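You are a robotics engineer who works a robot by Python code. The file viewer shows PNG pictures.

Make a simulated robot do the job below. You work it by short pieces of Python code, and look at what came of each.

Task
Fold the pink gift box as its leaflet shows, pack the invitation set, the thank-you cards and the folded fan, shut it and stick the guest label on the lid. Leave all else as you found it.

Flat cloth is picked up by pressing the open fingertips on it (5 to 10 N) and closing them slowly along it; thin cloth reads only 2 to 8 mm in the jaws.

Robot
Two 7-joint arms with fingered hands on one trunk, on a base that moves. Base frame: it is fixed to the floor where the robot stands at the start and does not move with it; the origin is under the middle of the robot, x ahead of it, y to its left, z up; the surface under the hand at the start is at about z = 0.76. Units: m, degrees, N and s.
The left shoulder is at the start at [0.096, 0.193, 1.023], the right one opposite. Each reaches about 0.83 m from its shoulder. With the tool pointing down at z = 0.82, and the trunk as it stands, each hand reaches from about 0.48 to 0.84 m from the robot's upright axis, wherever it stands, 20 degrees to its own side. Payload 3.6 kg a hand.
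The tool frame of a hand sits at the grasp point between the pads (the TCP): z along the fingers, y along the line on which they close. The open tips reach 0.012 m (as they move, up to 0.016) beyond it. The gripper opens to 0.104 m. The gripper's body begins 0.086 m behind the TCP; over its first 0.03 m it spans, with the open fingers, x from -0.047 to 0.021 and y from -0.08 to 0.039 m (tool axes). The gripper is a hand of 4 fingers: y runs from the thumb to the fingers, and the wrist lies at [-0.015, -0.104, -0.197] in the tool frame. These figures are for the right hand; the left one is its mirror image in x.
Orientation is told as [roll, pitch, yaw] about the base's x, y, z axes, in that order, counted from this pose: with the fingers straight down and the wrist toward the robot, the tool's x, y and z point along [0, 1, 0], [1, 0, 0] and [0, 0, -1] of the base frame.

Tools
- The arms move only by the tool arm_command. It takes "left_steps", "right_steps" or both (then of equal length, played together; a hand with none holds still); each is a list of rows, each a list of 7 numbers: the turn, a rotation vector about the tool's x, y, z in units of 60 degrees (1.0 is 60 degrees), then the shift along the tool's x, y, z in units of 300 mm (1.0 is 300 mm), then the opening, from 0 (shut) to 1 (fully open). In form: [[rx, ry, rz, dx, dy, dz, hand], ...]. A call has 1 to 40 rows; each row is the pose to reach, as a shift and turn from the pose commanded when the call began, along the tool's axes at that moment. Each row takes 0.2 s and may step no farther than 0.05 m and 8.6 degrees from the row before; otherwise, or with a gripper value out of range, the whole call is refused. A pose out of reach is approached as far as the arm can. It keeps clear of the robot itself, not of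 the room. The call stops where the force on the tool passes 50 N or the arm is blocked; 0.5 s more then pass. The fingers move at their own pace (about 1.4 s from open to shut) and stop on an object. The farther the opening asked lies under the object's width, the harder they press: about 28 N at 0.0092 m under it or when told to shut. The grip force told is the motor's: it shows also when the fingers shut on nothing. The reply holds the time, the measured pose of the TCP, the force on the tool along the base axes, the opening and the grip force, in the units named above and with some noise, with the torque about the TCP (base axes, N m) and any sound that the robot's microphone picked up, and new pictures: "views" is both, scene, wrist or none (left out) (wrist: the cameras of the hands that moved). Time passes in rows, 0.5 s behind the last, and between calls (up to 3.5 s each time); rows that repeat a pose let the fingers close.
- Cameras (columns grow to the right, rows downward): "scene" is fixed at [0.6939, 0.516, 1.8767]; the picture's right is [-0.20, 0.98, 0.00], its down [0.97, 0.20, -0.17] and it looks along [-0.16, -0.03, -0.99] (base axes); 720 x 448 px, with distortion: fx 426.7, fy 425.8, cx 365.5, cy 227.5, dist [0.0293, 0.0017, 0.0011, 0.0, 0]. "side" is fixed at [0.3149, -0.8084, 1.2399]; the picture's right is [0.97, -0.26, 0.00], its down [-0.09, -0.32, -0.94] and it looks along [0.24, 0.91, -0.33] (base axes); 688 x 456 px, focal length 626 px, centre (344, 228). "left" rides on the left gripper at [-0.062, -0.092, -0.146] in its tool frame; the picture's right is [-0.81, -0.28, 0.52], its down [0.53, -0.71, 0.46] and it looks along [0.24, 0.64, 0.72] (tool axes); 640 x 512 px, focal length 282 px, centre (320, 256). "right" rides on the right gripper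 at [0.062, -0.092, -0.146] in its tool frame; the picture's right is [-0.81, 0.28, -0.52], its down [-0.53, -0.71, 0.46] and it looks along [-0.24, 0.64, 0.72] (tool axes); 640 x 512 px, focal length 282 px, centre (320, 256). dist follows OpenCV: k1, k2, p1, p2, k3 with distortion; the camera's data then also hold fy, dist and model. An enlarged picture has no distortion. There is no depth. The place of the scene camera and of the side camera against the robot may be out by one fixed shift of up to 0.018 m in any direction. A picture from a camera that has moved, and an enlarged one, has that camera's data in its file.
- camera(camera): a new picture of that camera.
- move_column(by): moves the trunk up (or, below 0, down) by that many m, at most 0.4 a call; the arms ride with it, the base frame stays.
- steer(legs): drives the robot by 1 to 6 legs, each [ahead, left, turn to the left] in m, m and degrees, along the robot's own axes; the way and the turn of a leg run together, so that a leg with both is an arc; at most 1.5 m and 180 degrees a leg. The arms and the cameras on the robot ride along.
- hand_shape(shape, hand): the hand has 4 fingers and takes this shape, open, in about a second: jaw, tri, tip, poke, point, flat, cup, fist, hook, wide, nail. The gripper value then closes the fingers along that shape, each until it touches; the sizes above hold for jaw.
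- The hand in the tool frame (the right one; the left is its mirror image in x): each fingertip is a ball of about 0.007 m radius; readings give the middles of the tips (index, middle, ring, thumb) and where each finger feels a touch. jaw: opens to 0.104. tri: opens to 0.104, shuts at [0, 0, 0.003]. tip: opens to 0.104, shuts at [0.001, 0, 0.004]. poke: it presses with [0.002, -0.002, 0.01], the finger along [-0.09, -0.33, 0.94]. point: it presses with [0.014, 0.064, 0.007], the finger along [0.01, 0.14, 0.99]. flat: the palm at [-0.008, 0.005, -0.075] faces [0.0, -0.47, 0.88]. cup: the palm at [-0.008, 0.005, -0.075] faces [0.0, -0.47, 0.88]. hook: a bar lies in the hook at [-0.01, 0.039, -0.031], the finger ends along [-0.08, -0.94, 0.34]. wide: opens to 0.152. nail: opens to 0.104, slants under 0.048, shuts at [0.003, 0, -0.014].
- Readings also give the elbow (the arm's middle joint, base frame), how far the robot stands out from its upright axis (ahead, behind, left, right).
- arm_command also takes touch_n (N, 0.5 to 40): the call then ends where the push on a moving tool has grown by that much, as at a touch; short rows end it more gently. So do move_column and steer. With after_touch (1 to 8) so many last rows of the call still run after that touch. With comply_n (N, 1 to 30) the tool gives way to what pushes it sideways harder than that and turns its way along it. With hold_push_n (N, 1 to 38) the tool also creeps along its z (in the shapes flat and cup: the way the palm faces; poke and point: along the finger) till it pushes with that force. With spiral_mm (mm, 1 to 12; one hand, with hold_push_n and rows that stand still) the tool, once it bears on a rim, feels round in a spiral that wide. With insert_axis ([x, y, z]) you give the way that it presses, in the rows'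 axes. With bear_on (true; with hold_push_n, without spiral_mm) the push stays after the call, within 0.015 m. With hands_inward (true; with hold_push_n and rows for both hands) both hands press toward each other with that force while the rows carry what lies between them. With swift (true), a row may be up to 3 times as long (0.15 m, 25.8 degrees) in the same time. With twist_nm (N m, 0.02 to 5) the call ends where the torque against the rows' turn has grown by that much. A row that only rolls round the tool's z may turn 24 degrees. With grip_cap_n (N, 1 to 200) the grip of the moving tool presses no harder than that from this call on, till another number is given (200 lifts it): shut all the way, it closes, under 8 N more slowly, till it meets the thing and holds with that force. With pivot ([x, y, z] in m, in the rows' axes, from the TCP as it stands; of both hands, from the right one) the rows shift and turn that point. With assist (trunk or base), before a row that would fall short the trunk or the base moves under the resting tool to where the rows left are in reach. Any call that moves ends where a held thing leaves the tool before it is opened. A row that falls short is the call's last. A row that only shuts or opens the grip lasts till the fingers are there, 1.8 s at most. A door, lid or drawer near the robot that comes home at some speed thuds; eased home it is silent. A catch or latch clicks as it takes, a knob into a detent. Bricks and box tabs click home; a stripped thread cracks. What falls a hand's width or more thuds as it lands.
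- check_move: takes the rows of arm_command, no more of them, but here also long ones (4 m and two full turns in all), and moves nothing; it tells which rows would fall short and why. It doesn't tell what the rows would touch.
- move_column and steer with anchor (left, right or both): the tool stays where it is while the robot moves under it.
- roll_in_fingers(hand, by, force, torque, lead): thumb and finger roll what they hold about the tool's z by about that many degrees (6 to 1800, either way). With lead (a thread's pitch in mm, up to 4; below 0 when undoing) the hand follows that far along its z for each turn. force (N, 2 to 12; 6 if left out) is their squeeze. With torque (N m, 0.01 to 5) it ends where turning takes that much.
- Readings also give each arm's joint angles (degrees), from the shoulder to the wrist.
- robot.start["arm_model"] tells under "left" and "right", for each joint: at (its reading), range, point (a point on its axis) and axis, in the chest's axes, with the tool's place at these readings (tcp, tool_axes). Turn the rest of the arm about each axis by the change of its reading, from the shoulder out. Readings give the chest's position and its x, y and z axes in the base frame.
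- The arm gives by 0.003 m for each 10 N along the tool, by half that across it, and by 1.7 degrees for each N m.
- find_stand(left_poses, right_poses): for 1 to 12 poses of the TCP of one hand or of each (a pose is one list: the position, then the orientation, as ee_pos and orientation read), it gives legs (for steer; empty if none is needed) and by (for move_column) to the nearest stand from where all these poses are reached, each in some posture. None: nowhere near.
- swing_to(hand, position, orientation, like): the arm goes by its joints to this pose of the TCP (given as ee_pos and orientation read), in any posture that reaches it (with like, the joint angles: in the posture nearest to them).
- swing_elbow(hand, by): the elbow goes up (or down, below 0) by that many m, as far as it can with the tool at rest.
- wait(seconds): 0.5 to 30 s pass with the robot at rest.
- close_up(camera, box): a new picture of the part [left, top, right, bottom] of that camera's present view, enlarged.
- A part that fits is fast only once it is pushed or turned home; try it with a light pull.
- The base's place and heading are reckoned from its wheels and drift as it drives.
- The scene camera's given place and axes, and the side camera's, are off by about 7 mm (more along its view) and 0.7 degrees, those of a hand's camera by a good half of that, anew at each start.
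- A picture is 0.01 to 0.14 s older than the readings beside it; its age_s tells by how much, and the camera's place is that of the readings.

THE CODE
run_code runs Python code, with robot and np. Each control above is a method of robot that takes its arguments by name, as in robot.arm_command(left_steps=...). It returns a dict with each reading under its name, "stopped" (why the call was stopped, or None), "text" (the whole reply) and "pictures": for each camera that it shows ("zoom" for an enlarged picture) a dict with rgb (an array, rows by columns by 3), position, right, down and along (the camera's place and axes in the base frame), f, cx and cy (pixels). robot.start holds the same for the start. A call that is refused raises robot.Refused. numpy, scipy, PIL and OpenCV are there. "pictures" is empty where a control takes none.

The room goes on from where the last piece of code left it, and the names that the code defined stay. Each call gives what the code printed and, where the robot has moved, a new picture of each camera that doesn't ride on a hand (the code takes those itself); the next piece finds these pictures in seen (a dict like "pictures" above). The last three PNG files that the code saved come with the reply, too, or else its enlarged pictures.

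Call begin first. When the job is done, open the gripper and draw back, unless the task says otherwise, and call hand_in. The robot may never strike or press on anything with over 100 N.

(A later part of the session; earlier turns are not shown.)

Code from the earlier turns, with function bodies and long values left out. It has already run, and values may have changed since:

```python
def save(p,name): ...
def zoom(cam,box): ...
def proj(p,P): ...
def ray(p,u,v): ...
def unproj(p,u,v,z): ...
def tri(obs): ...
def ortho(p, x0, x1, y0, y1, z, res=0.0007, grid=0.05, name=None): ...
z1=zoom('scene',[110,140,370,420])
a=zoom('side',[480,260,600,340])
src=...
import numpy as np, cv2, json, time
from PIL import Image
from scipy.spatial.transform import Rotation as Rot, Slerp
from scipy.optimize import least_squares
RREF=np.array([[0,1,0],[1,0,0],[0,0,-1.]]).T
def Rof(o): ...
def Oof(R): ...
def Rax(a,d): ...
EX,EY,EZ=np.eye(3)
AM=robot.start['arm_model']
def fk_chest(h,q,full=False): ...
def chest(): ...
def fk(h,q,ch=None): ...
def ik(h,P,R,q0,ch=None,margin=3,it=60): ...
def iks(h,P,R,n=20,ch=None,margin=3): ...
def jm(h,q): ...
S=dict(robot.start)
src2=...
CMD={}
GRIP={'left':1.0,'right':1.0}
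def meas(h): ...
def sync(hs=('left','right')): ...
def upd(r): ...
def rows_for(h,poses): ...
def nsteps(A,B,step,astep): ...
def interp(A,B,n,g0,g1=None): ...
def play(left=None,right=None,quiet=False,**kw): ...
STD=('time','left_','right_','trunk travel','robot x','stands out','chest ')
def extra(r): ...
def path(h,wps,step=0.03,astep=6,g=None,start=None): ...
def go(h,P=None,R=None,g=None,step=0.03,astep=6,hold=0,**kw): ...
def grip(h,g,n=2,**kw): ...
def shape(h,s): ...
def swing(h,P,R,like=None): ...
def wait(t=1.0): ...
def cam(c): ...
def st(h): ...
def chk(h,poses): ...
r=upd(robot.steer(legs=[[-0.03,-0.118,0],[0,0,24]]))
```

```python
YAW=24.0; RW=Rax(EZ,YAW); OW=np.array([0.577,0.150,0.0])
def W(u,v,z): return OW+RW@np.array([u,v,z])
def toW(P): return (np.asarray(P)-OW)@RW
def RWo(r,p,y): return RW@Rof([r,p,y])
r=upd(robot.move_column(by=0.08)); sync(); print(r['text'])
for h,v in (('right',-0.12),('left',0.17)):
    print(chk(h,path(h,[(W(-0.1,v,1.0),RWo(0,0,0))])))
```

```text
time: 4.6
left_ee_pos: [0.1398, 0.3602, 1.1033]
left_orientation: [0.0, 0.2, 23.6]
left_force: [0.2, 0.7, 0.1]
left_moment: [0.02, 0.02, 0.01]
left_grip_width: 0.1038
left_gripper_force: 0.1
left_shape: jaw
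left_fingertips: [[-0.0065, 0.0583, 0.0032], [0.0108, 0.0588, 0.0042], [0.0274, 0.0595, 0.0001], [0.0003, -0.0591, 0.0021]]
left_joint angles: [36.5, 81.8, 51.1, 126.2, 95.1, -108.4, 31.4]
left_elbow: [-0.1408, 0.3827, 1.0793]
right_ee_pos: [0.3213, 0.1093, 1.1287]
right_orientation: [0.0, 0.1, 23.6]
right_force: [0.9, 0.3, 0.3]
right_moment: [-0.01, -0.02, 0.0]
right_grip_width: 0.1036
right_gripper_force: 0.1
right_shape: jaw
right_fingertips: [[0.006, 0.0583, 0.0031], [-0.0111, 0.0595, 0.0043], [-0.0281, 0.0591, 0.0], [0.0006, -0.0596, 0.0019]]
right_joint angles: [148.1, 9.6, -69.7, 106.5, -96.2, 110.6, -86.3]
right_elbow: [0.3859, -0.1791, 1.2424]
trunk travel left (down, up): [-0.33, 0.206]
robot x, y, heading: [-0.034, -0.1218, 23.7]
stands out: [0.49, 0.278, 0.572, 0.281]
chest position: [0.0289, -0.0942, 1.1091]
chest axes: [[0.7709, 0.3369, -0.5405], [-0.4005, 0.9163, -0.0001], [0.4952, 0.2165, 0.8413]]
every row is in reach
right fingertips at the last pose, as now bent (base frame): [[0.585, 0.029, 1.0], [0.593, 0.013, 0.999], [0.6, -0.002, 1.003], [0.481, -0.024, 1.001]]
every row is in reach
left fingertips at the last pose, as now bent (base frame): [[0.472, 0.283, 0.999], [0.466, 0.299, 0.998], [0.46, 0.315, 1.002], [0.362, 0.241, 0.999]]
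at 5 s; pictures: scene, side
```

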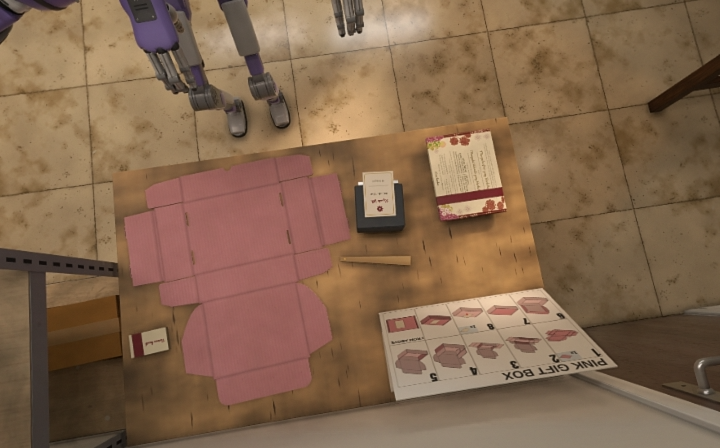

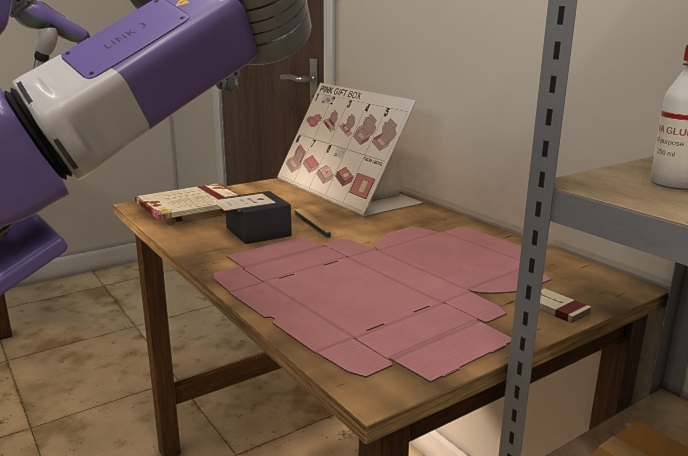

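```python
SHOTS=[]
def shot(h):
    wait(0.5); p=cam(h); p['tool']=meas(h); p['cam']=h; SHOTS.append(p); return p
def montage(ps,name,cols=2,scale=1.0):
    ims=[np.asarray(p['rgb'] if isinstance(p,dict) else p) for p in ps]
    H=max(i.shape[0] for i in ims); Wd=max(i.shape[1] for i in ims); rows=int(np.ceil(len(ims)/cols))
    M=np.zeros((H*rows,Wd*cols,3),np.uint8)
    for k,i in enumerate(ims): M[(k//cols)*H:(k//cols)*H+i.shape[0],(k%cols)*Wd:(k%cols)*Wd+i.shape[1]]=i
    if scale!=1: M=cv2.resize(M,None,fx=scale,fy=scale,interpolation=cv2.INTER_AREA)
    Image.fromarray(M).save(name)
FIX=[]
for box in ([110,140,240,280],[230,140,360,280],[110,270,240,410],[230,270,360,410],[340,120,520,280]):
    p=zoom('scene',box); p['cam']='scene'; FIX.append(p)
for box in ([200,220,380,340],[330,270,520,395],[340,210,540,330]):
    p=zoom('side',box); p['cam']='side'; FIX.append(p)
t0=time.time()
for (u,v,z,o) in [(-0.12,-0.12,0.98,(0,0,0)),(-0.08,-0.14,0.90,(0,15,15)),(-0.05,-0.12,0.92,(20,10,45)),(-0.1,0.0,0.90,(0,10,-25)),(-0.12,-0.1,0.88,(-20,0,0)),(-0.08,-0.1,0.92,(10,-20,10))]:
    go('right',W(u,v,z),RWo(*o)); shot('right')
print(time.time()-t0)
montage(SHOTS,'a.png',3,0.7)
```

```text
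>> right joints allow a turn about the tool's z of: [290.0, -40.0]
right pos [0.5156, -0.0088, 0.983] ori [0.0, -0.2, 24.2] F [0.0, -0.5, 0.8] w 0.104 gf 0.0 q [132, 45, -86, 115, -114, 84, -110]
  >> right joints allow a turn about the tool's z of: [120.0, -20.0]
right pos [0.5601, -0.01, 0.9027] ori [0.2, 14.7, 39.0] F [-0.6, 0.4, 0.1] w 0.104 gf 0.1 q [124, 40, -88, 91, -102, 75, -143]
  !! right off by 0.0139 m 11.3 deg
  >> right hand out of reach, approached as far as the arm can: row 5 (row 5: joint 7 at its end (1 is at the shoulder); short by 0.008 m and 6.0 degrees) | right joints allow a turn about the tool's z of: [120.0, 0.0]
right pos [0.5727, 0.0089, 0.9163] ori [13.4, 12.6, 58.8] F [-0.3, -0.3, 0.0] w 0.104 gf 0.1 q [113, 36, -70, 76, -91, 77, -172]
  >> right joints allow a turn about the tool's z of: [80.0, -70.0]
right pos [0.4856, 0.1096, 0.8989] ori [-0.3, 10.0, -1.1] F [-0.8, 0.1, 0.9] w 0.104 gf 0.0 q [118, 15, -83, 90, -121, 100, -85]
  >> right joints allow a turn about the tool's z of: [130.0, -50.0]
right pos [0.5093, 0.011, 0.8782] ori [-20.3, 0.2, 24.4] F [-0.3, -0.2, -0.2] w 0.104 gf 0.1 q [122, 29, -96, 110, -132, 96, -107]
  >> right joints allow a turn about the tool's z of: [320.0, -30.0]
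right pos [0.546, 0.0276, 0.9202] ori [9.8, -20.2, 34.0] F [-0.7, 0.2, -0.6] w 0.104 gf 0.0 q [114, 53, -86, 119, -146, 54, -105]
14.41891884803772
at 18 s; pictures: scene, side, a.png
```

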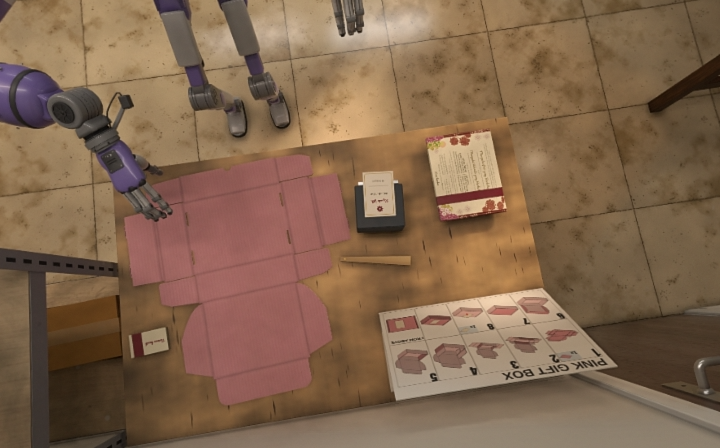

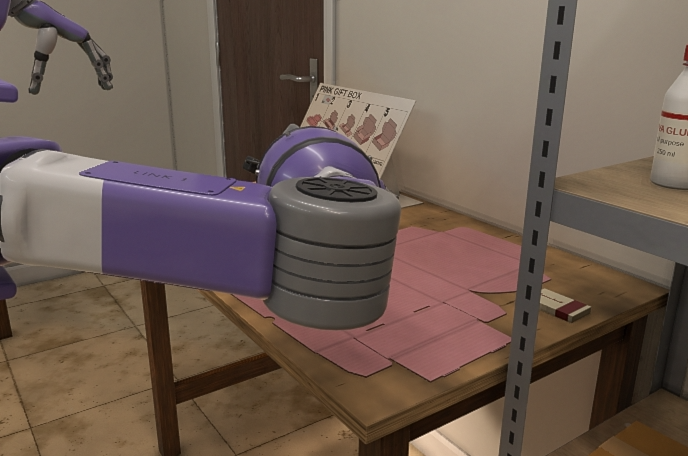

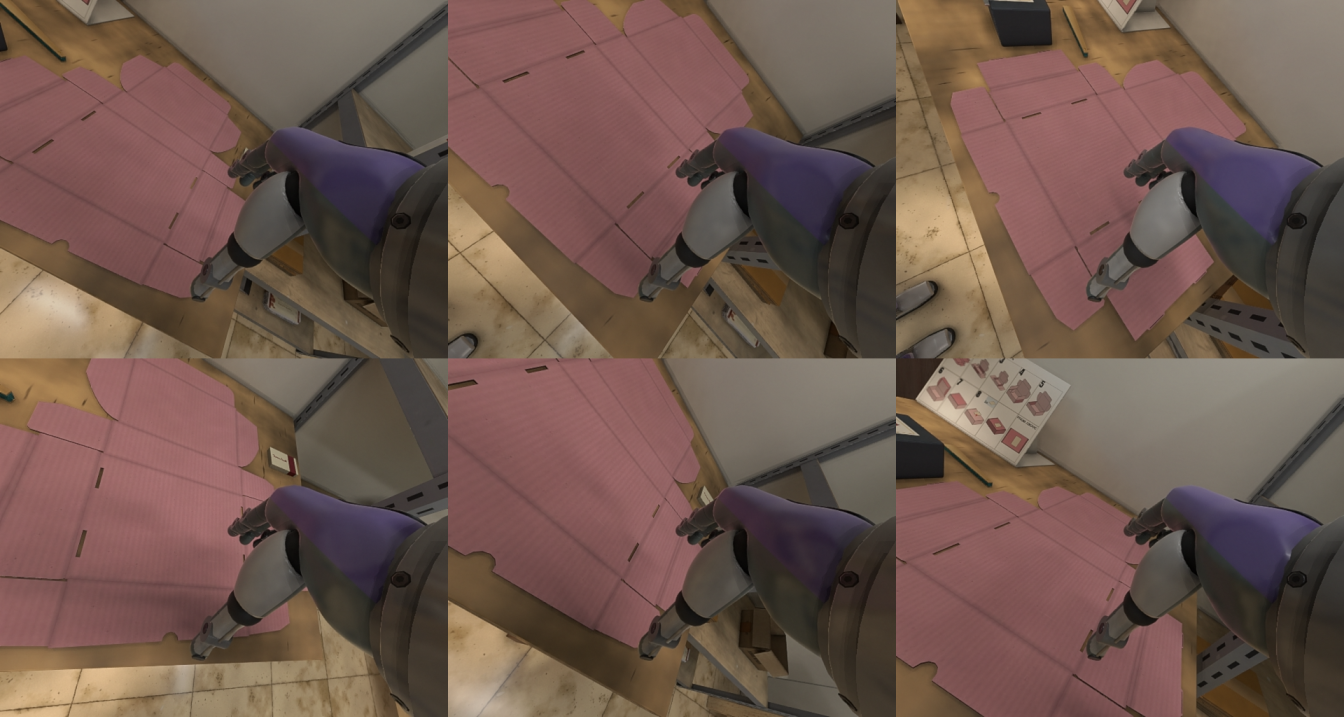

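```python
STD=STD+('right joints allow','left joints allow')
go('right',W(-0.22,-0.2,1.05),RWo(0,-10,0))
q=np.array(S['right_joint angles']); q2=q.copy(); q2[4]+=180; q2[5]*=-1; q2[6]+=180
print(q2)
try:
    swing('right',W(-0.22,-0.2,1.05),RWo(0,-10,0),like=q2)
except robot.Refused as e: print('refused',e)
for (u,v,z,o) in [(-0.12,0.14,1.0,(0,0,0)),(-0.08,0.14,0.92,(0,15,-15)),(-0.05,0.12,0.93,(-20,10,-45)),(-0.1,0.0,0.90,(0,10,25)),(-0.12,0.1,0.90,(20,0,0)),(-0.08,0.1,0.92,(-10,-20,-10))]:
    go('left',W(u,v,z),RWo(*o)); shot('left')
montage(SHOTS[6:],'a.png',3,0.7)
```

```text
right pos [0.4583, -0.1218, 1.0505] ori [0.2, -9.8, 24.0] F [-0.3, 0.1, 0.2] w 0.104 gf 0.1 q [134, 69, -74, 140, -110, 88, -111]
[134.4  69.1 -73.8 140.2  70.1 -88.3  69.3]
right pos [0.4578, -0.122, 1.0502] ori [-0.1, -9.8, 23.8] F [0.2, -0.1, 0.2] w 0.1041 gf 0.0 q [126, 69, -67, 141, 67, -90, 69]
left pos [0.4107, 0.2283, 0.999] ori [0.2, -0.3, 24.0] F [0.4, 0.0, -0.1] w 0.1038 gf 0.0 q [-15, 140, 50, 116, 78, -56, 77]
left pos [0.4456, 0.2463, 0.9205] ori [0.1, 15.1, 9.0] F [0.1, 0.8, -0.1] w 0.1038 gf 0.1 q [-35, 144, 59, 91, 95, -56, 39]
left pos [0.4812, 0.2398, 0.9318] ori [-20.1, 9.7, -21.3] F [-0.5, 1.5, 0.3] w 0.1038 gf 0.0 q [-52, 146, 78, 63, 125, -64, -16]
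  !! left off by 0.0617 m 31.7 deg
  >> left hand out of reach, approached as far as the arm can: row 7 (row 7: joint 2 at its end (1 is at the shoulder); short by 0.006 m and 3.0 degrees)
left pos [0.4842, 0.1691, 0.9154] ori [-9.1, 12.6, 16.9] F [0.6, 0.2, 0.0] w 0.1038 gf 0.0 q [-55, 146, 88, 92, 77, -69, 58]
  !! left off by 0.0207 m 11.6 deg
  >> left hand out of reach, approached as far as the arm can: row 5 (row 5: joint 2 at its end (1 is at the shoulder); short by 0.012 m and 6.0 degrees)
left pos [0.4455, 0.1861, 0.9058] ori [9.6, 5.1, 22.3] F [-0.1, 0.5, -0.1] w 0.1038 gf 0.1 q [-56, 147, 88, 106, 58, -86, 69]
left pos [0.4635, 0.2073, 0.9208] ori [-10.2, -20.0, 13.9] F [-0.3, -0.2, -0.2] w 0.1038 gf 0.1 q [-49, 127, 70, 119, 30, -46, 89]
at 38 s; pictures: scene, side, a.png
```

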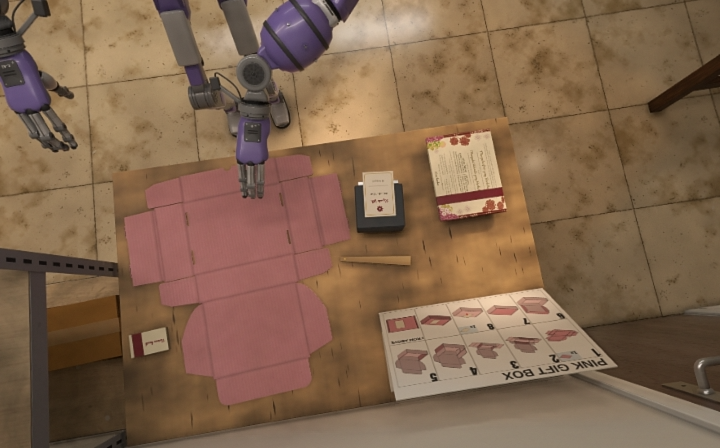

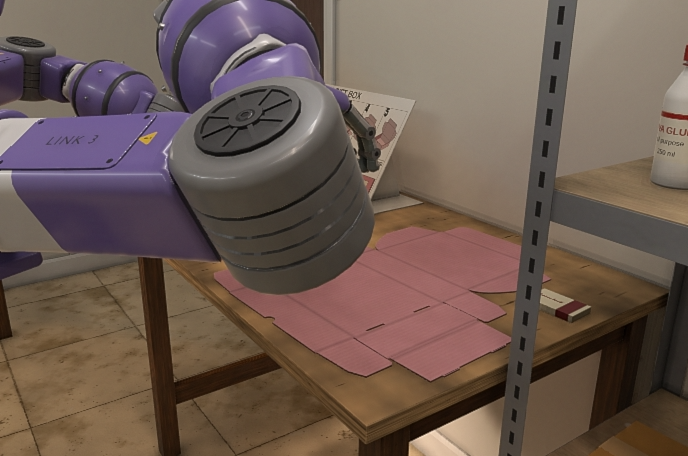

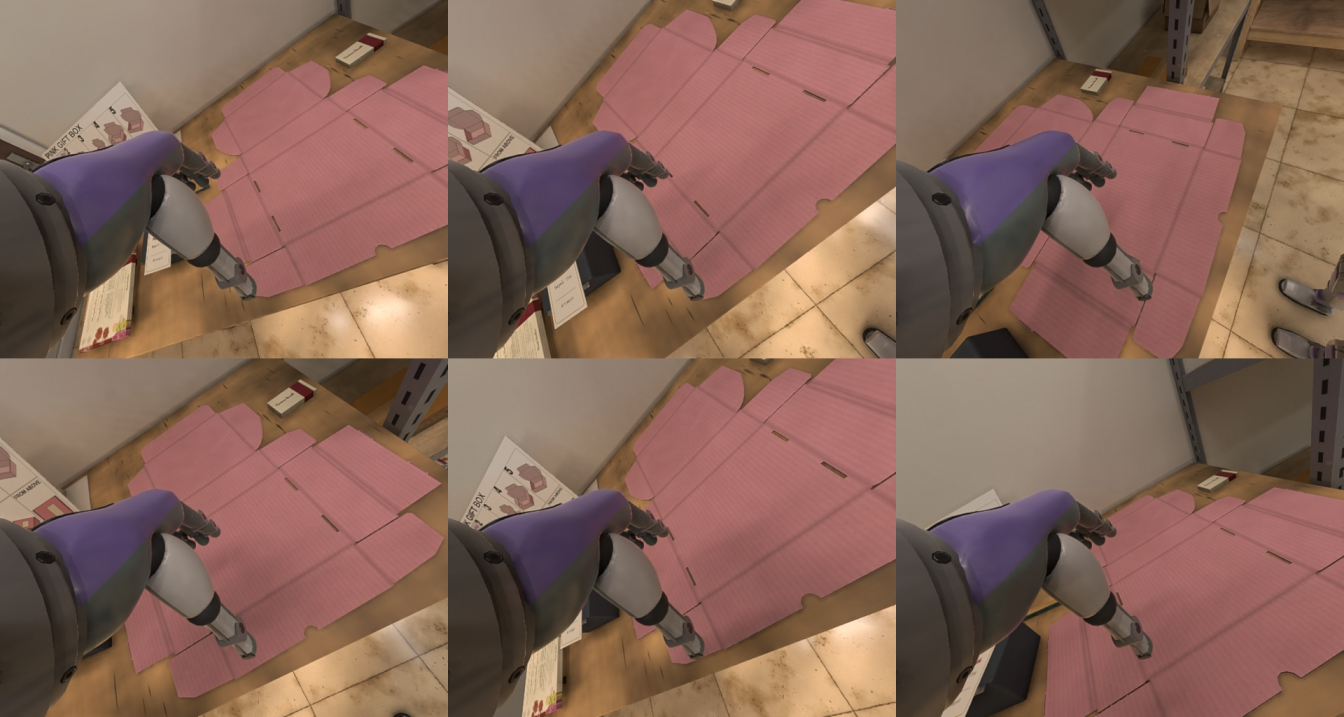

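```python
def orthoW(p,u0,u1,v0,v1,z,res=0.0007,grid=0,name=None,mask=False,fr=None):
    us=np.arange(u1,u0,-res); vs=np.arange(v1,v0,-res)
    U,V=np.meshgrid(us,vs,indexing='ij')
    O_,R_=fr if fr is not None else (OW,RW)
    P=O_+np.stack([U.ravel(),V.ravel(),np.full(U.size,z)],1)@R_.T
    uv=proj(p,P).astype(np.float32); dep=(P-p['position'])@p['along']; uv[dep<0.02]=-10
    im=cv2.remap(np.asarray(p['rgb']),uv[:,0].reshape(U.shape),uv[:,1].reshape(U.shape),cv2.INTER_CUBIC)
    im=np.ascontiguousarray(im)
    if grid:
        ov=im.copy()
        for g in np.arange(np.ceil(u0/grid)*grid,u1,grid):
            r=int(round((u1-g)/res)); cv2.line(ov,(0,r),(im.shape[1],r),(0,255,255),1); cv2.putText(im,'%.2f'%g,(2,r-2),0,0.4,(255,255,0),1)
        for g in np.arange(np.ceil(v0/grid)*grid,v1,grid):
            c=int(round((v1-g)/res)); cv2.line(ov,(c,0),(c,im.shape[0]),(0,255,255),1); cv2.putText(im,'%.2f'%g,(c+2,12),0,0.4,(255,255,0),1)
        im=(0.8*im+0.2*ov).astype(np.uint8)
    if name: Image.fromarray(im).save(name)
    return im
B=(-0.25,0.5,-0.35,0.4)
ims=[orthoW(p,*B,0.763,res=0.0015,grid=0.05) for p in (z1,SHOTS[2],SHOTS[3],SHOTS[7],SHOTS[8],FIX[6])]
montage(ims,'a.png',3)
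```

```text
at 38 s; pictures: a.png
```

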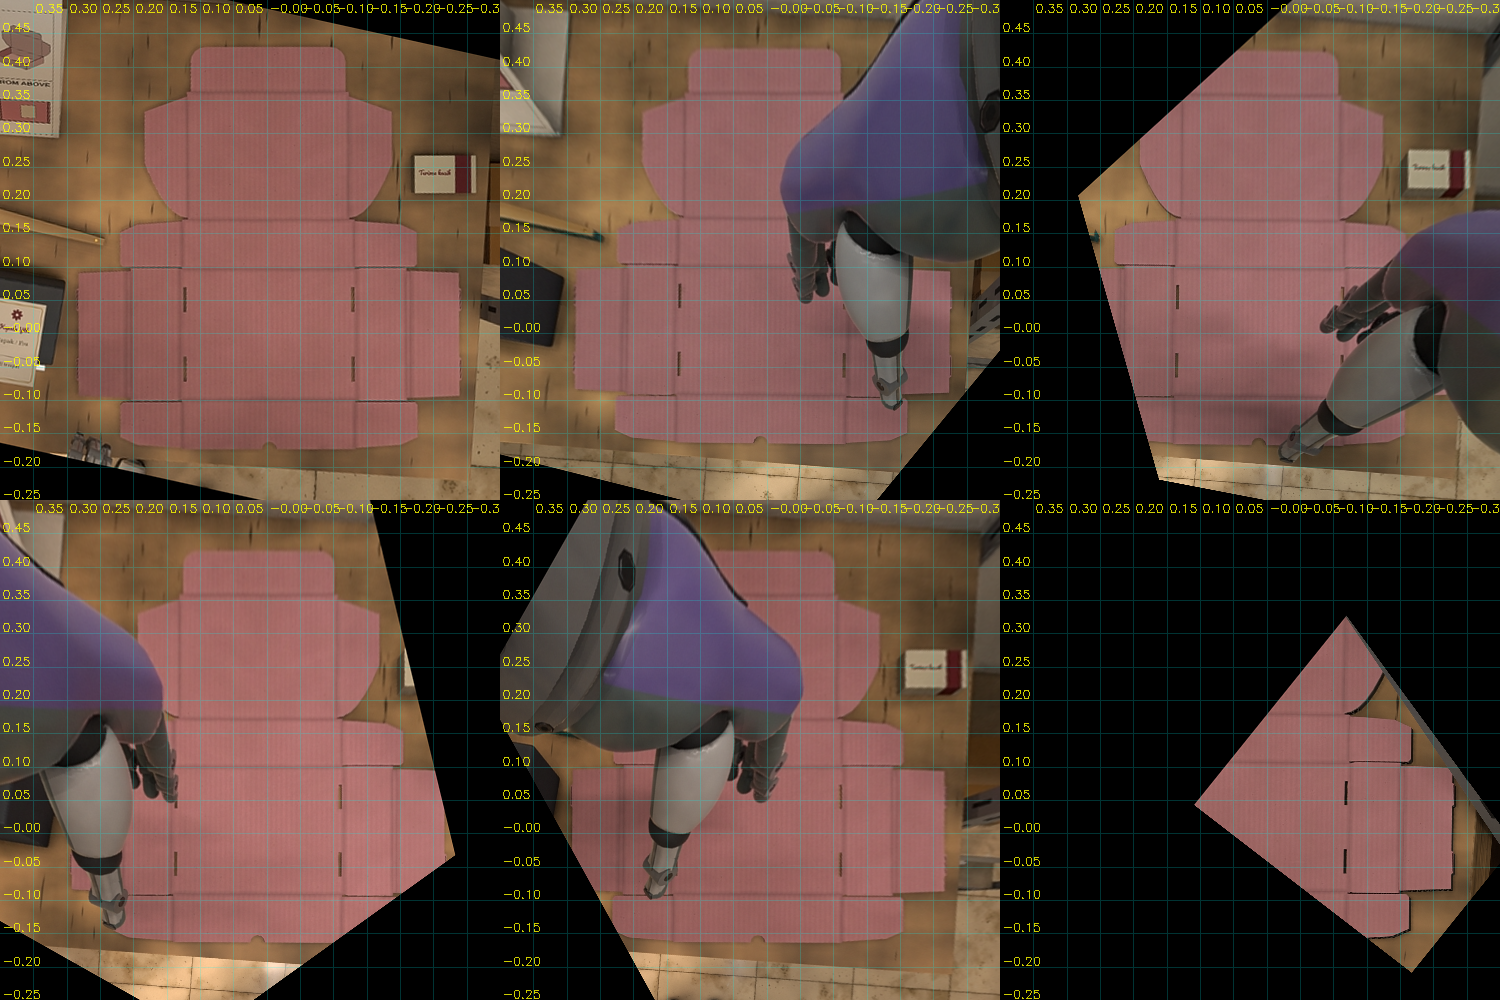

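```python
def pink(im):
    f=im.astype(np.float32)+1e-3; R,G,Bl=f[...,0],f[...,1],f[...,2]
    a=np.clip((Bl/G-0.72)/0.2,0,1)*np.clip((R/G-1.2)/0.25,0,1)
    ref=cv2.dilate(cv2.blur(R*(a>0.8),(5,5)),np.ones((15,15)))
    return (a*np.clip((R/np.maximum(ref,60)-0.45)/0.35,0,1)).astype(np.float32)
res=0.0005; B=(-0.25,0.5,-0.35,0.4); ZT=0.763
zs=zoom('scene',[110,140,370,420])
ref=pink(orthoW(z1,*B,ZT,res=res))
feats=[(0.052,0.124),(-0.053,0.124),(0.052,-0.129),(-0.053,-0.129),(-0.168,-0.003),(0.092,0.283),(-0.093,0.283),(0.092,-0.288),(-0.093,-0.288),(-0.099,0.214),(-0.099,-0.22),(0.098,0.214),(0.098,-0.22),(0.17,0.14),(0.17,-0.14),(0.33,0.183),(0.33,-0.188),(0.356,0.115),(0.356,-0.12),(0.42,0.107),(0.42,-0.112),(-0.16,0.215),(-0.16,-0.22),(0.157,0.215),(0.157,-0.22)]
def rc(u,v): return int(round((B[1]-u)/res)),int(round((B[3]-v)/res))
HANDM={}
for h in ('left','right'):
    m=np.zeros((512,640),np.uint8)
    poly=np.array([[320,240],[380,175],[450,175],[640,215],[640,512],[560,512],[520,420],[430,335],[370,395],[290,440],[260,430],[270,385],[330,320],[345,270]])
    if h=='left': poly=poly*[-1,1]+[640,0]
    cv2.fillPoly(m,[poly.astype(np.int32)],255); HANDM[h]=cv2.dilate(m,np.ones((9,9)))
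def match(p):
    im=pink(orthoW(p,*B,ZT,res=res))
    vm=np.full(p['rgb'].shape[:2],255,np.uint8)
    if p['cam'] in HANDM: vm=255-HANDM[p['cam']]
    q=dict(p); q['rgb']=vm; vm=orthoW(q,*B,ZT,res=res)>200
    out=[]
    for k,(u,v) in enumerate(feats):
        r,c=rc(u,v); hr=48 if k<4 else 30; hc=24 if k<4 else 30; s=60
        T=ref[r-hr:r+hr+1,c-hc:c+hc+1]; I=im[r-hr-s:r+hr+s+1,c-hc-s:c+hc+s+1]
        if I.shape!=(2*(hr+s)+1,2*(hc+s)+1): continue
        M=cv2.matchTemplate(cv2.GaussianBlur(I,(0,0),1.5),cv2.GaussianBlur(T,(0,0),1.5),cv2.TM_CCOEFF_NORMED)
        _,mx,_,(x,y)=cv2.minMaxLoc(M); rr=r+y-s; cc=c+x-s
        if mx>0.8 and vm[rr-hr:rr+hr,cc-hc:cc+hc].all() and 0<x<2*s and 0<y<2*s:
            P=W(B[1]-rr*res,B[3]-cc*res,ZT); out.append((k,proj(p,P)[0]))
    return out
ALL=SHOTS+FIX
OBS=[match(p) for p in ALL]; print([len(o) for o in OBS])
CAMS=['left','right','scene','side']
def corr(p,c,x):
    q=dict(p); Rc=np.array([p['right'],p['down'],p['along']]).T
    q['position']=np.asarray(p['position'])+Rc@x[:3]; Rn=Rc@Rot.from_rotvec(x[3:6]).as_matrix()
    q['right'],q['down'],q['along']=Rn.T; return q
def resid(x,show=False):
    z=x[24]; pts=np.array([W(x[25+2*k],x[26+2*k],z) for k in range(len(feats))]); out=[]
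    for p,o in zip(ALL,OBS):
        if not o: continue
        i=CAMS.index(p['cam']); q=corr(p,p['cam'],x[6*i:6*i+6])
        e=np.array([(unproj(q,uv[0],uv[1],z)-pts[k])[:2] for k,uv in o])
        if show: print(p['cam'],len(o),np.round(np.sqrt((e**2).sum(1).mean())*1000,2),np.round(e.mean(0)*1000,1))
        out.append(e.ravel()/0.001)
    for i in range(4):
        out.append(x[6*i:6*i+3]/(0.004 if i<2 else 0.015)); out.append(x[6*i+3:6*i+6]/np.radians(0.5 if i<2 else 0.8))
    out.append((x[25:]-np.array(feats).ravel())/0.1)
    return np.concatenate(out)
x0=np.r_[np.zeros(24),ZT,np.array(feats).ravel()]
so=least_squares(resid,x0,loss='soft_l1',x_scale=0.01); X=so.x; resid(X,True)
for i,c in enumerate(CAMS): print(c,X[6*i:6*i+3]*1000,np.degrees(X[6*i+3:6*i+6]))
print(X[24]); print(X[25:].reshape(-1,2))
```

```text
[16, 9, 16, 10, 6, 8, 16, 11, 16, 16, 9, 8, 7, 9, 6, 7, 5, 9, 7, 9]
right 16 11.59 [2.  0.6]
right 9 4.08 [-0.3 -1.9]
right 16 10.2 [2.1 0.7]
right 10 11.3 [-2.5 -1.2]
right 6 18.84 [-6.9 -4.5]
right 8 15.14 [-2.  -0.2]
left 16 15.74 [ 2.9 -1.1]
left 11 12.13 [1.3 0.1]
left 16 15.75 [ 1.6 -3.1]
left 16 15.07 [ 2.4 -2.9]
left 9 18.7 [ 7.3 -2.7]
left 8 8.78 [-1.5  0. ]
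scene 7 14.83 [-7.2 -1.1]
scene 9 10.18 [-2.4  2.5]
scene 6 12.67 [-1.2  3. ]
scene 7 14.17 [-4.2 -0.5]
scene 5 7.36 [ 0.3 -1.6]
side 9 12.09 [-1.7 -1.2]
side 7 17.77 [-0.4 -6.3]
side 9 3.78 [0.7 0.6]
left [ 1.8943 -4.4939 -0.6833] [-0.3498 -0.2843 -0.0283]
right [ 2.0354 -6.5489  0.6754] [-0.3159 -0.2953 -0.4961]
scene [10.1019 -5.6051 26.7417] [-0.4922 -0.1957  0.1075]
side [-8.0399 -1.7    13.9606] [-0.1336  0.0729 -0.4024]
0.7639642935112276
[[ 0.0581  0.1354]
 [-0.0441  0.1362]
 [ 0.0569 -0.1121]
 [-0.0451 -0.1117]
 [-0.1577  0.0122]
 [ 0.1161  0.2815]
 [-0.0783  0.3055]
 [ 0.1154 -0.2729]
 [-0.085  -0.2656]
 [-0.0895  0.2243]
 [-0.0906 -0.201 ]
 [ 0.103   0.223 ]
 [ 0.1022 -0.2029]
 [ 0.1725  0.15  ]
 [ 0.1722 -0.1249]
 [ 0.3459  0.2036]
 [ 0.3531 -0.1754]
 [ 0.367   0.1444]
 [ 0.3765 -0.1232]
 [ 0.4176  0.117 ]
 [ 0.4426 -0.0985]
 [-0.1488  0.2249]
 [-0.1508 -0.2015]
 [ 0.1704  0.2397]
 [ 0.1611 -0.2021]]
at 38 s; pictures: 074_zoom.png
```

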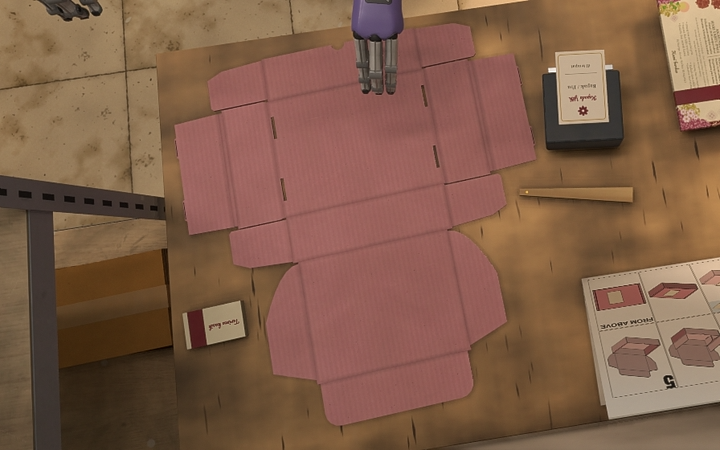

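```python
CAL={c:X[6*i:6*i+6].copy() for i,c in enumerate(CAMS)}
feats0=feats
qz=corr(z1,'scene',CAL['scene']); ZT=X[24]
feats=[tuple(toW(unproj(qz,*proj(z1,W(u,v,0.763))[0],ZT))[:2]) for u,v in feats0]
refim=orthoW(qz,*B,ZT,res=res); ref=pink(refim)
def match(p):
    p0=p; p=corr(p,p['cam'],CAL[p['cam']])
    im=pink(orthoW(p,*B,ZT,res=res))
    vm=np.full(p['rgb'].shape[:2],255,np.uint8)
    if p['cam'] in HANDM: vm=255-HANDM[p['cam']]
    q=dict(p); q['rgb']=vm; vm=orthoW(q,*B,ZT,res=res)>200
    out=[]
    for k,(u,v) in enumerate(feats):
        r,c=rc(u,v); hr=48 if k<4 else 36; hc=24 if k<4 else 36; s=12
        T=ref[r-hr:r+hr+1,c-hc:c+hc+1]; I=im[r-hr-s:r+hr+s+1,c-hc-s:c+hc+s+1]
        if I.shape!=(2*(hr+s)+1,2*(hc+s)+1): continue
        M=cv2.matchTemplate(cv2.GaussianBlur(I,(0,0),1.5),cv2.GaussianBlur(T,(0,0),1.5),cv2.TM_CCOEFF_NORMED)
        _,mx,_,(x,y)=cv2.minMaxLoc(M); rr=r+y-s; cc=c+x-s
        if mx>0.8 and vm[rr-hr:rr+hr,cc-hc:cc+hc].all() and 0<x<2*s and 0<y<2*s:
            P=W(B[1]-rr*res,B[3]-cc*res,ZT); out.append((k,proj(p,P)[0]))
    return out
OBS=[match(p) for p in ALL]; print([len(o) for o in OBS])
x0=np.r_[X[:24],ZT,np.array(feats).ravel()]
so=least_squares(resid,x0,loss='soft_l1',x_scale=0.01); X=so.x; resid(X,True)
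for i,c in enumerate(CAMS): print(c,X[6*i:6*i+3]*1000,np.degrees(X[6*i+3:6*i+6]))
print(X[24]); print(X[25:].reshape(-1,2)[:5])
CAL={c:X[6*i:6*i+6].copy() for i,c in enumerate(CAMS)}
qz=corr(z1,'scene',CAL['scene'])
orthoW(qz,-0.22,0.46,-0.32,0.34,X[24],res=0.0006,grid=0.05,name='a.png');
```

```text
[16, 7, 15, 8, 4, 9, 17, 12, 15, 15, 10, 11, 7, 10, 6, 6, 5, 9, 7, 9]
right 16 1.25 [0.1 1.1]
right 7 0.85 [-0.6 -0.3]
right 15 0.77 [ 0.3 -0.4]
right 8 0.48 [-0.3 -0.1]
right 4 0.62 [0.4 0.3]
right 9 0.74 [ 0.3 -0.4]
left 17 1.27 [-0.9  0.8]
left 12 0.69 [-0.1 -0.2]
left 15 0.43 [-0.  0.]
left 15 0.43 [ 0.2 -0.2]
left 10 1.52 [ 1.1 -0.3]
left 11 1.07 [ 0.2 -0.7]
scene 7 0.31 [-0.1 -0.1]
scene 10 0.22 [-0.  -0.1]
scene 6 0.48 [0.  0.2]
scene 6 0.32 [0.1 0.1]
scene 5 0.16 [0. 0.]
side 9 0.42 [-0.1 -0. ]
side 7 0.45 [-0.   0.1]
side 9 0.52 [ 0.1 -0.1]
left [ 0.6179 -0.6162 -3.0152] [ 0.0595 -0.1552  0.0549]
right [-0.6297 -1.4714 -1.0414] [ 0.248  -0.0089 -0.2838]
scene [10.0228 -4.2204 10.8668] [-0.4529  0.1037  0.2602]
side [-8.5415  2.6799  3.8744] [ 0.0496  0.0632 -0.4375]
0.7618814724531744
[[ 0.0589  0.1377]
 [-0.045   0.138 ]
 [ 0.0573 -0.1132]
 [-0.0463 -0.1122]
 [-0.1597  0.0131]]
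at 38 s; pictures: a.png
```

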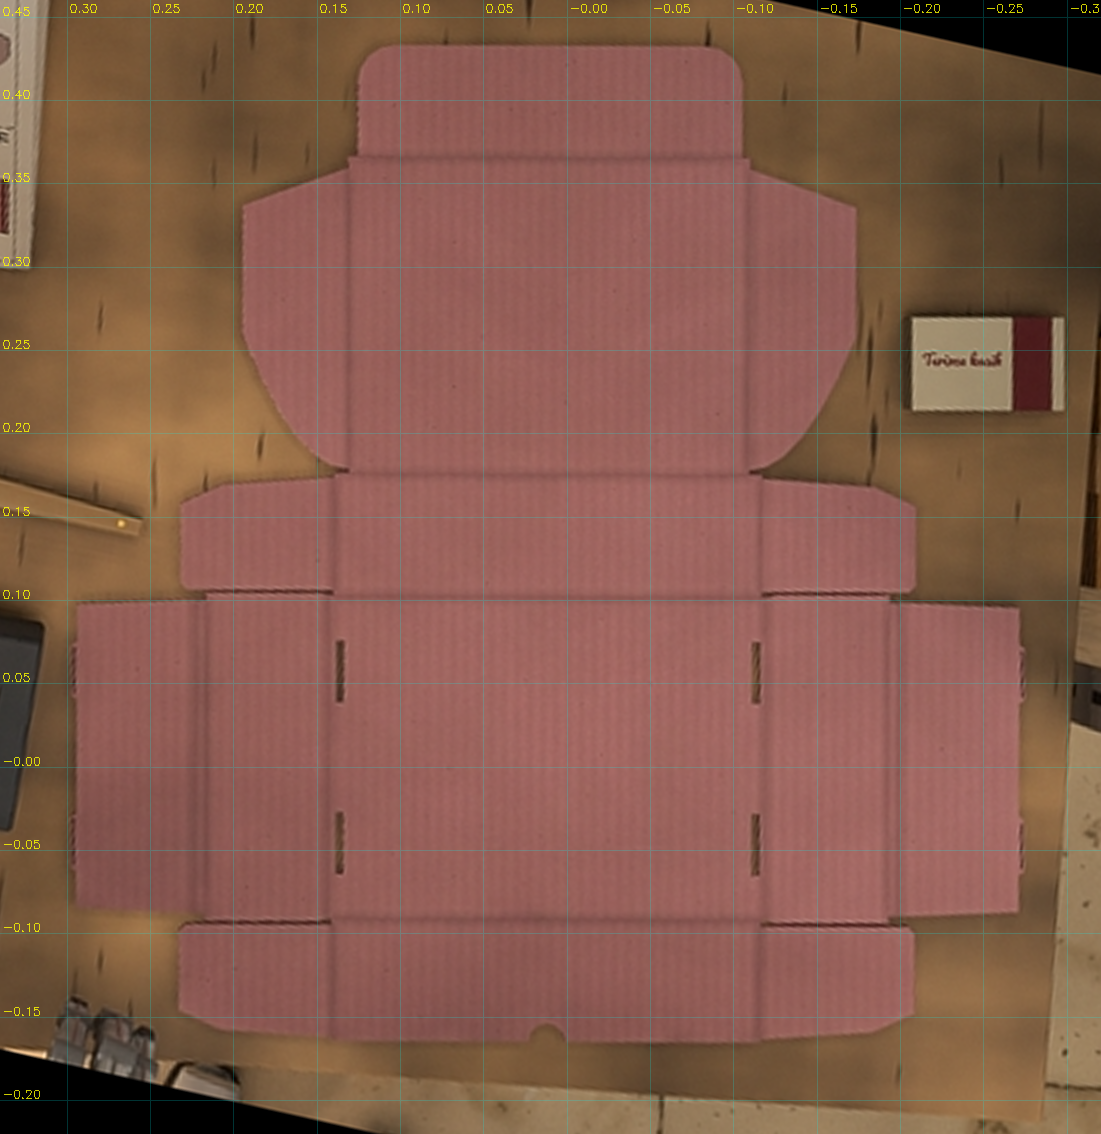

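```python
src3=r'''
def fix(p,c): 
    q=corr(p,c,CAL[c]); q['cam']=c; return q
def C(c): return fix(cam(c),c)
def Z(c,box): return fix(zoom(c,[int(b) for b in box]),c)
def Zat(c,P,half):
    p=LASTC.get(c) if c in ('scene','side') else C(c)
    uv=proj(p,P)[0]; Hh,Ww=p['rgb'].shape[:2]; hw=half; hh=half*Hh/Ww
    x=np.clip(uv[0],hw,Ww-hw); y=np.clip(uv[1],hh,Hh-hh)
    return Z(c,[x-hw,y-hh,x+hw,y+hh])
def st(h):
    P,R=meas(h)
    print(h,'W',toW(P).round(4),'o',Oof(RW.T@R).round(1),'F',(np.array(S[h+'_force'])@RW).round(1),'w',S[h+'_grip_width'],'gf',S[h+'_gripper_force'],'q',np.round(S[h+'_joint angles']).astype(int).tolist(),'elb',toW(S[h+'_elbow']).round(2))
'''
open('lib3.py','w').write(src3); exec(src3)
LASTC={'scene':C('scene'),'side':C('side')}
OW=W(0.005,0.0118,0); YAW=23.8; RW=Rax(EZ,YAW)
q=np.array([100,50,-60,110,40,-80,30.])
for qq in (q,q*[1,1,-1,1,-1,1,-1],q*[1,1,-1,1,1,1,1]):
    print([ (toW(fk(h,qq)[0]),Oof(RW.T@fk(h,qq)[1])) for h in ('left','right')])
for s in iks('left',W(-0.12,0.15,1.0),RWo(0,0,0),n=30): print(s.round(0),jm('left',s).round(0),toW(fk('left',s)[2][3]).round(2))
print(toW([*S['robot x, y, heading'][:2],0]))
```

```text
[(array([-0.0581,  0.203 ,  0.9426]), array([ 20.0411,  -7.4937, -17.1239])), (array([-0.0597, -0.2339,  0.9427]), array([-20.0265,  -7.492 ,  16.7267]))]
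[(array([-0.6068,  0.7367,  1.1783]), array([ -2.9268, -37.0641, 105.676 ])), (array([-0.6118, -0.7639,  1.1783]), array([   2.9418,  -37.0565, -106.0618]))]
[(array([-0.411 ,  0.6224,  1.3952]), array([-108.199 ,  -36.8635,  105.8477])), (array([-0.4155, -0.6509,  1.3952]), array([ 108.2038,  -36.8544, -106.2217]))]
[ -3. 144.  35. 114.  86. -45.  73.] 3.0 [-0.42  0.35  1.31]
[ 166.   45. -128.  114. -100.   58. -109.] 4.0 [-0.4   0.38  1.26]
[ -3. 144.  35. 114.  86. -45.  73.] 3.0 [-0.42  0.35  1.31]
[  -3.  144.   35.  114.  -94.   45. -107.] 3.0 [-0.42  0.35  1.31]
[ 106.   45.  -52.  114. -124.   99. -126.] 16.0 [-0.36  0.38  1.06]
[  93.   34.  -33.  114. -136.  112. -137.] 3.0 [-0.34  0.34  1.  ]
[ -3. 144.  35. 114.  86. -44.  73.] 3.0 [-0.42  0.35  1.31]
[-62. 130. 112. 114.  62. -91.  59.] 4.0 [-0.37  0.4   1.1 ]
[  94.   35.  -34.  114.   45. -110.   45.] 5.0 [-0.34  0.34  1.  ]
[ 133.   52.  -86.  114. -112.   81. -116.] 30.0 [-0.38  0.41  1.15]
[-57. 129. 106. 114.  65. -87.  61.] 9.0 [-0.37  0.4   1.12]
[-23. 131.  63. 114.  76. -65.  69.] 16.0 [-0.4   0.4   1.23]
[ -54.  129.  102.  114. -115.   86. -118.] 12.0 [-0.37  0.4   1.13]
[-0.6737 -0.0139  0.    ]
at 38 s; pictures: none, as the robot has not moved
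```

```python
go('left',W(-0.2,0.2,1.08),RWo(0,-10,0))
try:
    swing('left',W(-0.2,0.2,1.08),RWo(0,-10,0),like=[126,69,-67,135,67,-90,69])
except robot.Refused as e: print('refused',e)
```

```text
left W [-0.1996  0.2015  1.0788] o [-0.1 -9.9  0.1] F [-0.5  0.6  0.2] w 0.1038 gf 0.0 q [-14, 111, 75, 133, 77, -78, 65] elb [-0.48  0.46  1.2 ]
left W [-0.2002  0.1995  1.0815] o [ 0.1 -9.9  0.2] F [-1.1 -0.9  0.6] w 0.1038 gf 0.1 q [128, 67, -61, 133, 72, -93, 62] elb [-0.44  0.46  1.13]
at 45 s; pictures: scene, side
```

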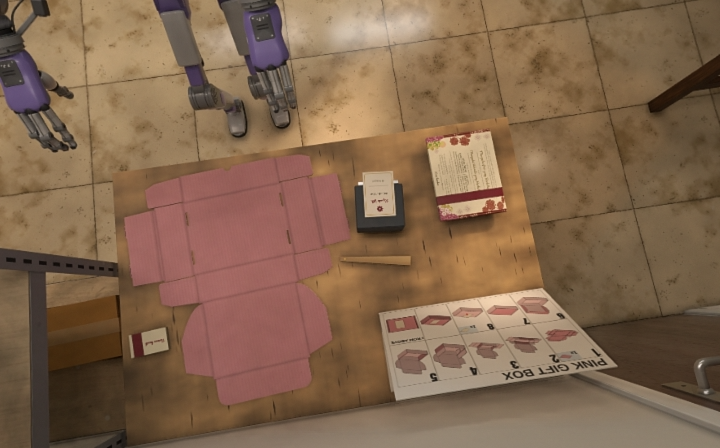

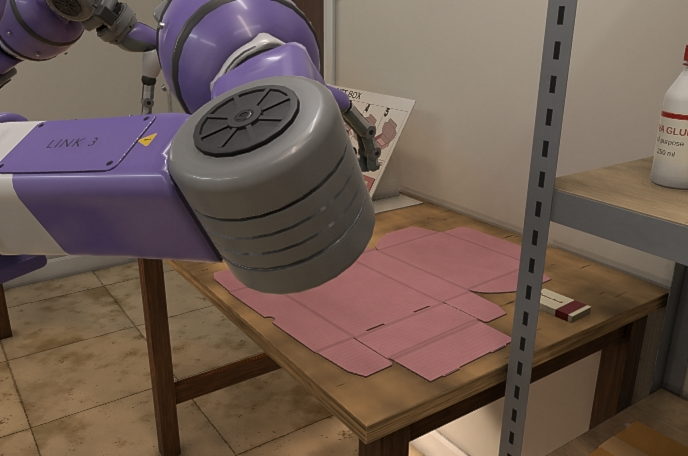

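```python
def elbow(h,by):
    r=upd(robot.swing_elbow(hand=h,by=by)); st(h); return r
go('right',W(-0.15,-0.22,1.12),RWo(0,0,0))
elbow('right',0.15)
go('left',W(-0.05,0.05,0.88),RWo(0,0,0))
def toolview(h,p,res=0.0005):
    P,R=meas(h)
    # plane x_tool=0 ; picture: right = +y tool, down = +z tool
    ys=np.arange(-0.13,0.12,res); zs_=np.arange(-0.2,0.03,res); Zz,Yy=np.meshgrid(zs_,ys,indexing='ij')
    Q=P+np.stack([np.zeros(Zz.size),Yy.ravel(),Zz.ravel()],1)@R.T
    uv=proj(p,Q).astype(np.float32); im=cv2.remap(p['rgb'],uv[:,0].reshape(Zz.shape),uv[:,1].reshape(Zz.shape),cv2.INTER_CUBIC); ov=im.copy()
    for g in np.arange(-0.12,0.12,0.02): c=int((g+0.13)/res); cv2.line(ov,(c,0),(c,999),(0,255,255) if abs(g)>1e-6 else (255,0,0),1)
    for g in np.arange(-0.2,0.03,0.02): c=int((g+0.2)/res); cv2.line(ov,(0,c),(999,c),(0,255,255) if abs(g)>1e-6 else (255,0,0),1)
    return (0.75*im+0.25*ov).astype(np.uint8)
ims=[]
for s,g in (('jaw',0),('poke',1),('point',1),('nail',0.4),('nail',0.0),('flat',1)):
    shape('left',s)
    if g<1: grip('left',g,quiet=True)
    print(s,g,S['left_fingertips'],S['left_grip_width'])
    p=Zat('side',meas('left')[0]+[0,0,0.08],130); im=toolview('left',p); cv2.putText(im,s+' %.1f'%g,(5,20),0,0.7,(255,255,0),2); ims.append(im)
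montage(ims,'a.png',3)
```

```text
right W [-0.1498 -0.2195  1.121 ] o [ 0.2 -0.1  0.3] F [ 0.2 -0.4  0.7] w 0.1041 gf 0.1 q [138, 54, -69, 109, 80, -97, 52] elb [-0.39 -0.44  1.17]
right W [-0.1498 -0.22    1.1205] o [ 0.2 -0.2  0.2] F [0.2 0.4 0.1] w 0.1041 gf 0.1 q [169, 54, -109, 109, 92, -78, 53] elb [-0.44 -0.44  1.25]
left W [-0.0502  0.0515  0.8784] o [ 0.2 -0.3 -0.4] F [ 0.   0.1 -0.3] w 0.1038 gf 0.0 q [110, 30, -80, 95, 47, -79, 65] elb [-0.31  0.31  1.06]
jaw 0 [[-0.0058, 0.002, 0.0031], [0.0111, 0.002, 0.003], [0.0267, 0.0042, -0.0004], [0.001, -0.004, 0.0021]] 0.0
poke 1 [[-0.0016, 0.0051, 0.0051], [0.009, -0.0029, -0.0451], [0.026, -0.0071, -0.0509], [-0.0103, 0.0007, -0.0381]] 0.0
point 1 [[-0.0123, 0.0598, 0.0021], [0.0093, -0.008, -0.0521], [0.0246, -0.0102, -0.0598], [-0.0182, 0.0332, -0.0273]] 0.0
nail 0.4 [[-0.001, 0.0286, -0.0134], [0.0092, -0.0045, -0.0472], [0.0247, -0.0081, -0.0555], [-0.0014, -0.0288, -0.0149]] 0.0417
nail 0.0 [[-0.0057, 0.0039, -0.0132], [0.009, -0.0039, -0.0477], [0.0247, -0.0081, -0.0555], [-0.0027, -0.0068, -0.0146]] 0.0001
flat 1 [[-0.0107, 0.0938, -0.0218], [0.0109, 0.1031, -0.0158], [0.0318, 0.0903, -0.0171], [-0.0438, 0.0551, -0.0462]] 0.096
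at 68 s; pictures: scene, side, a.png
```

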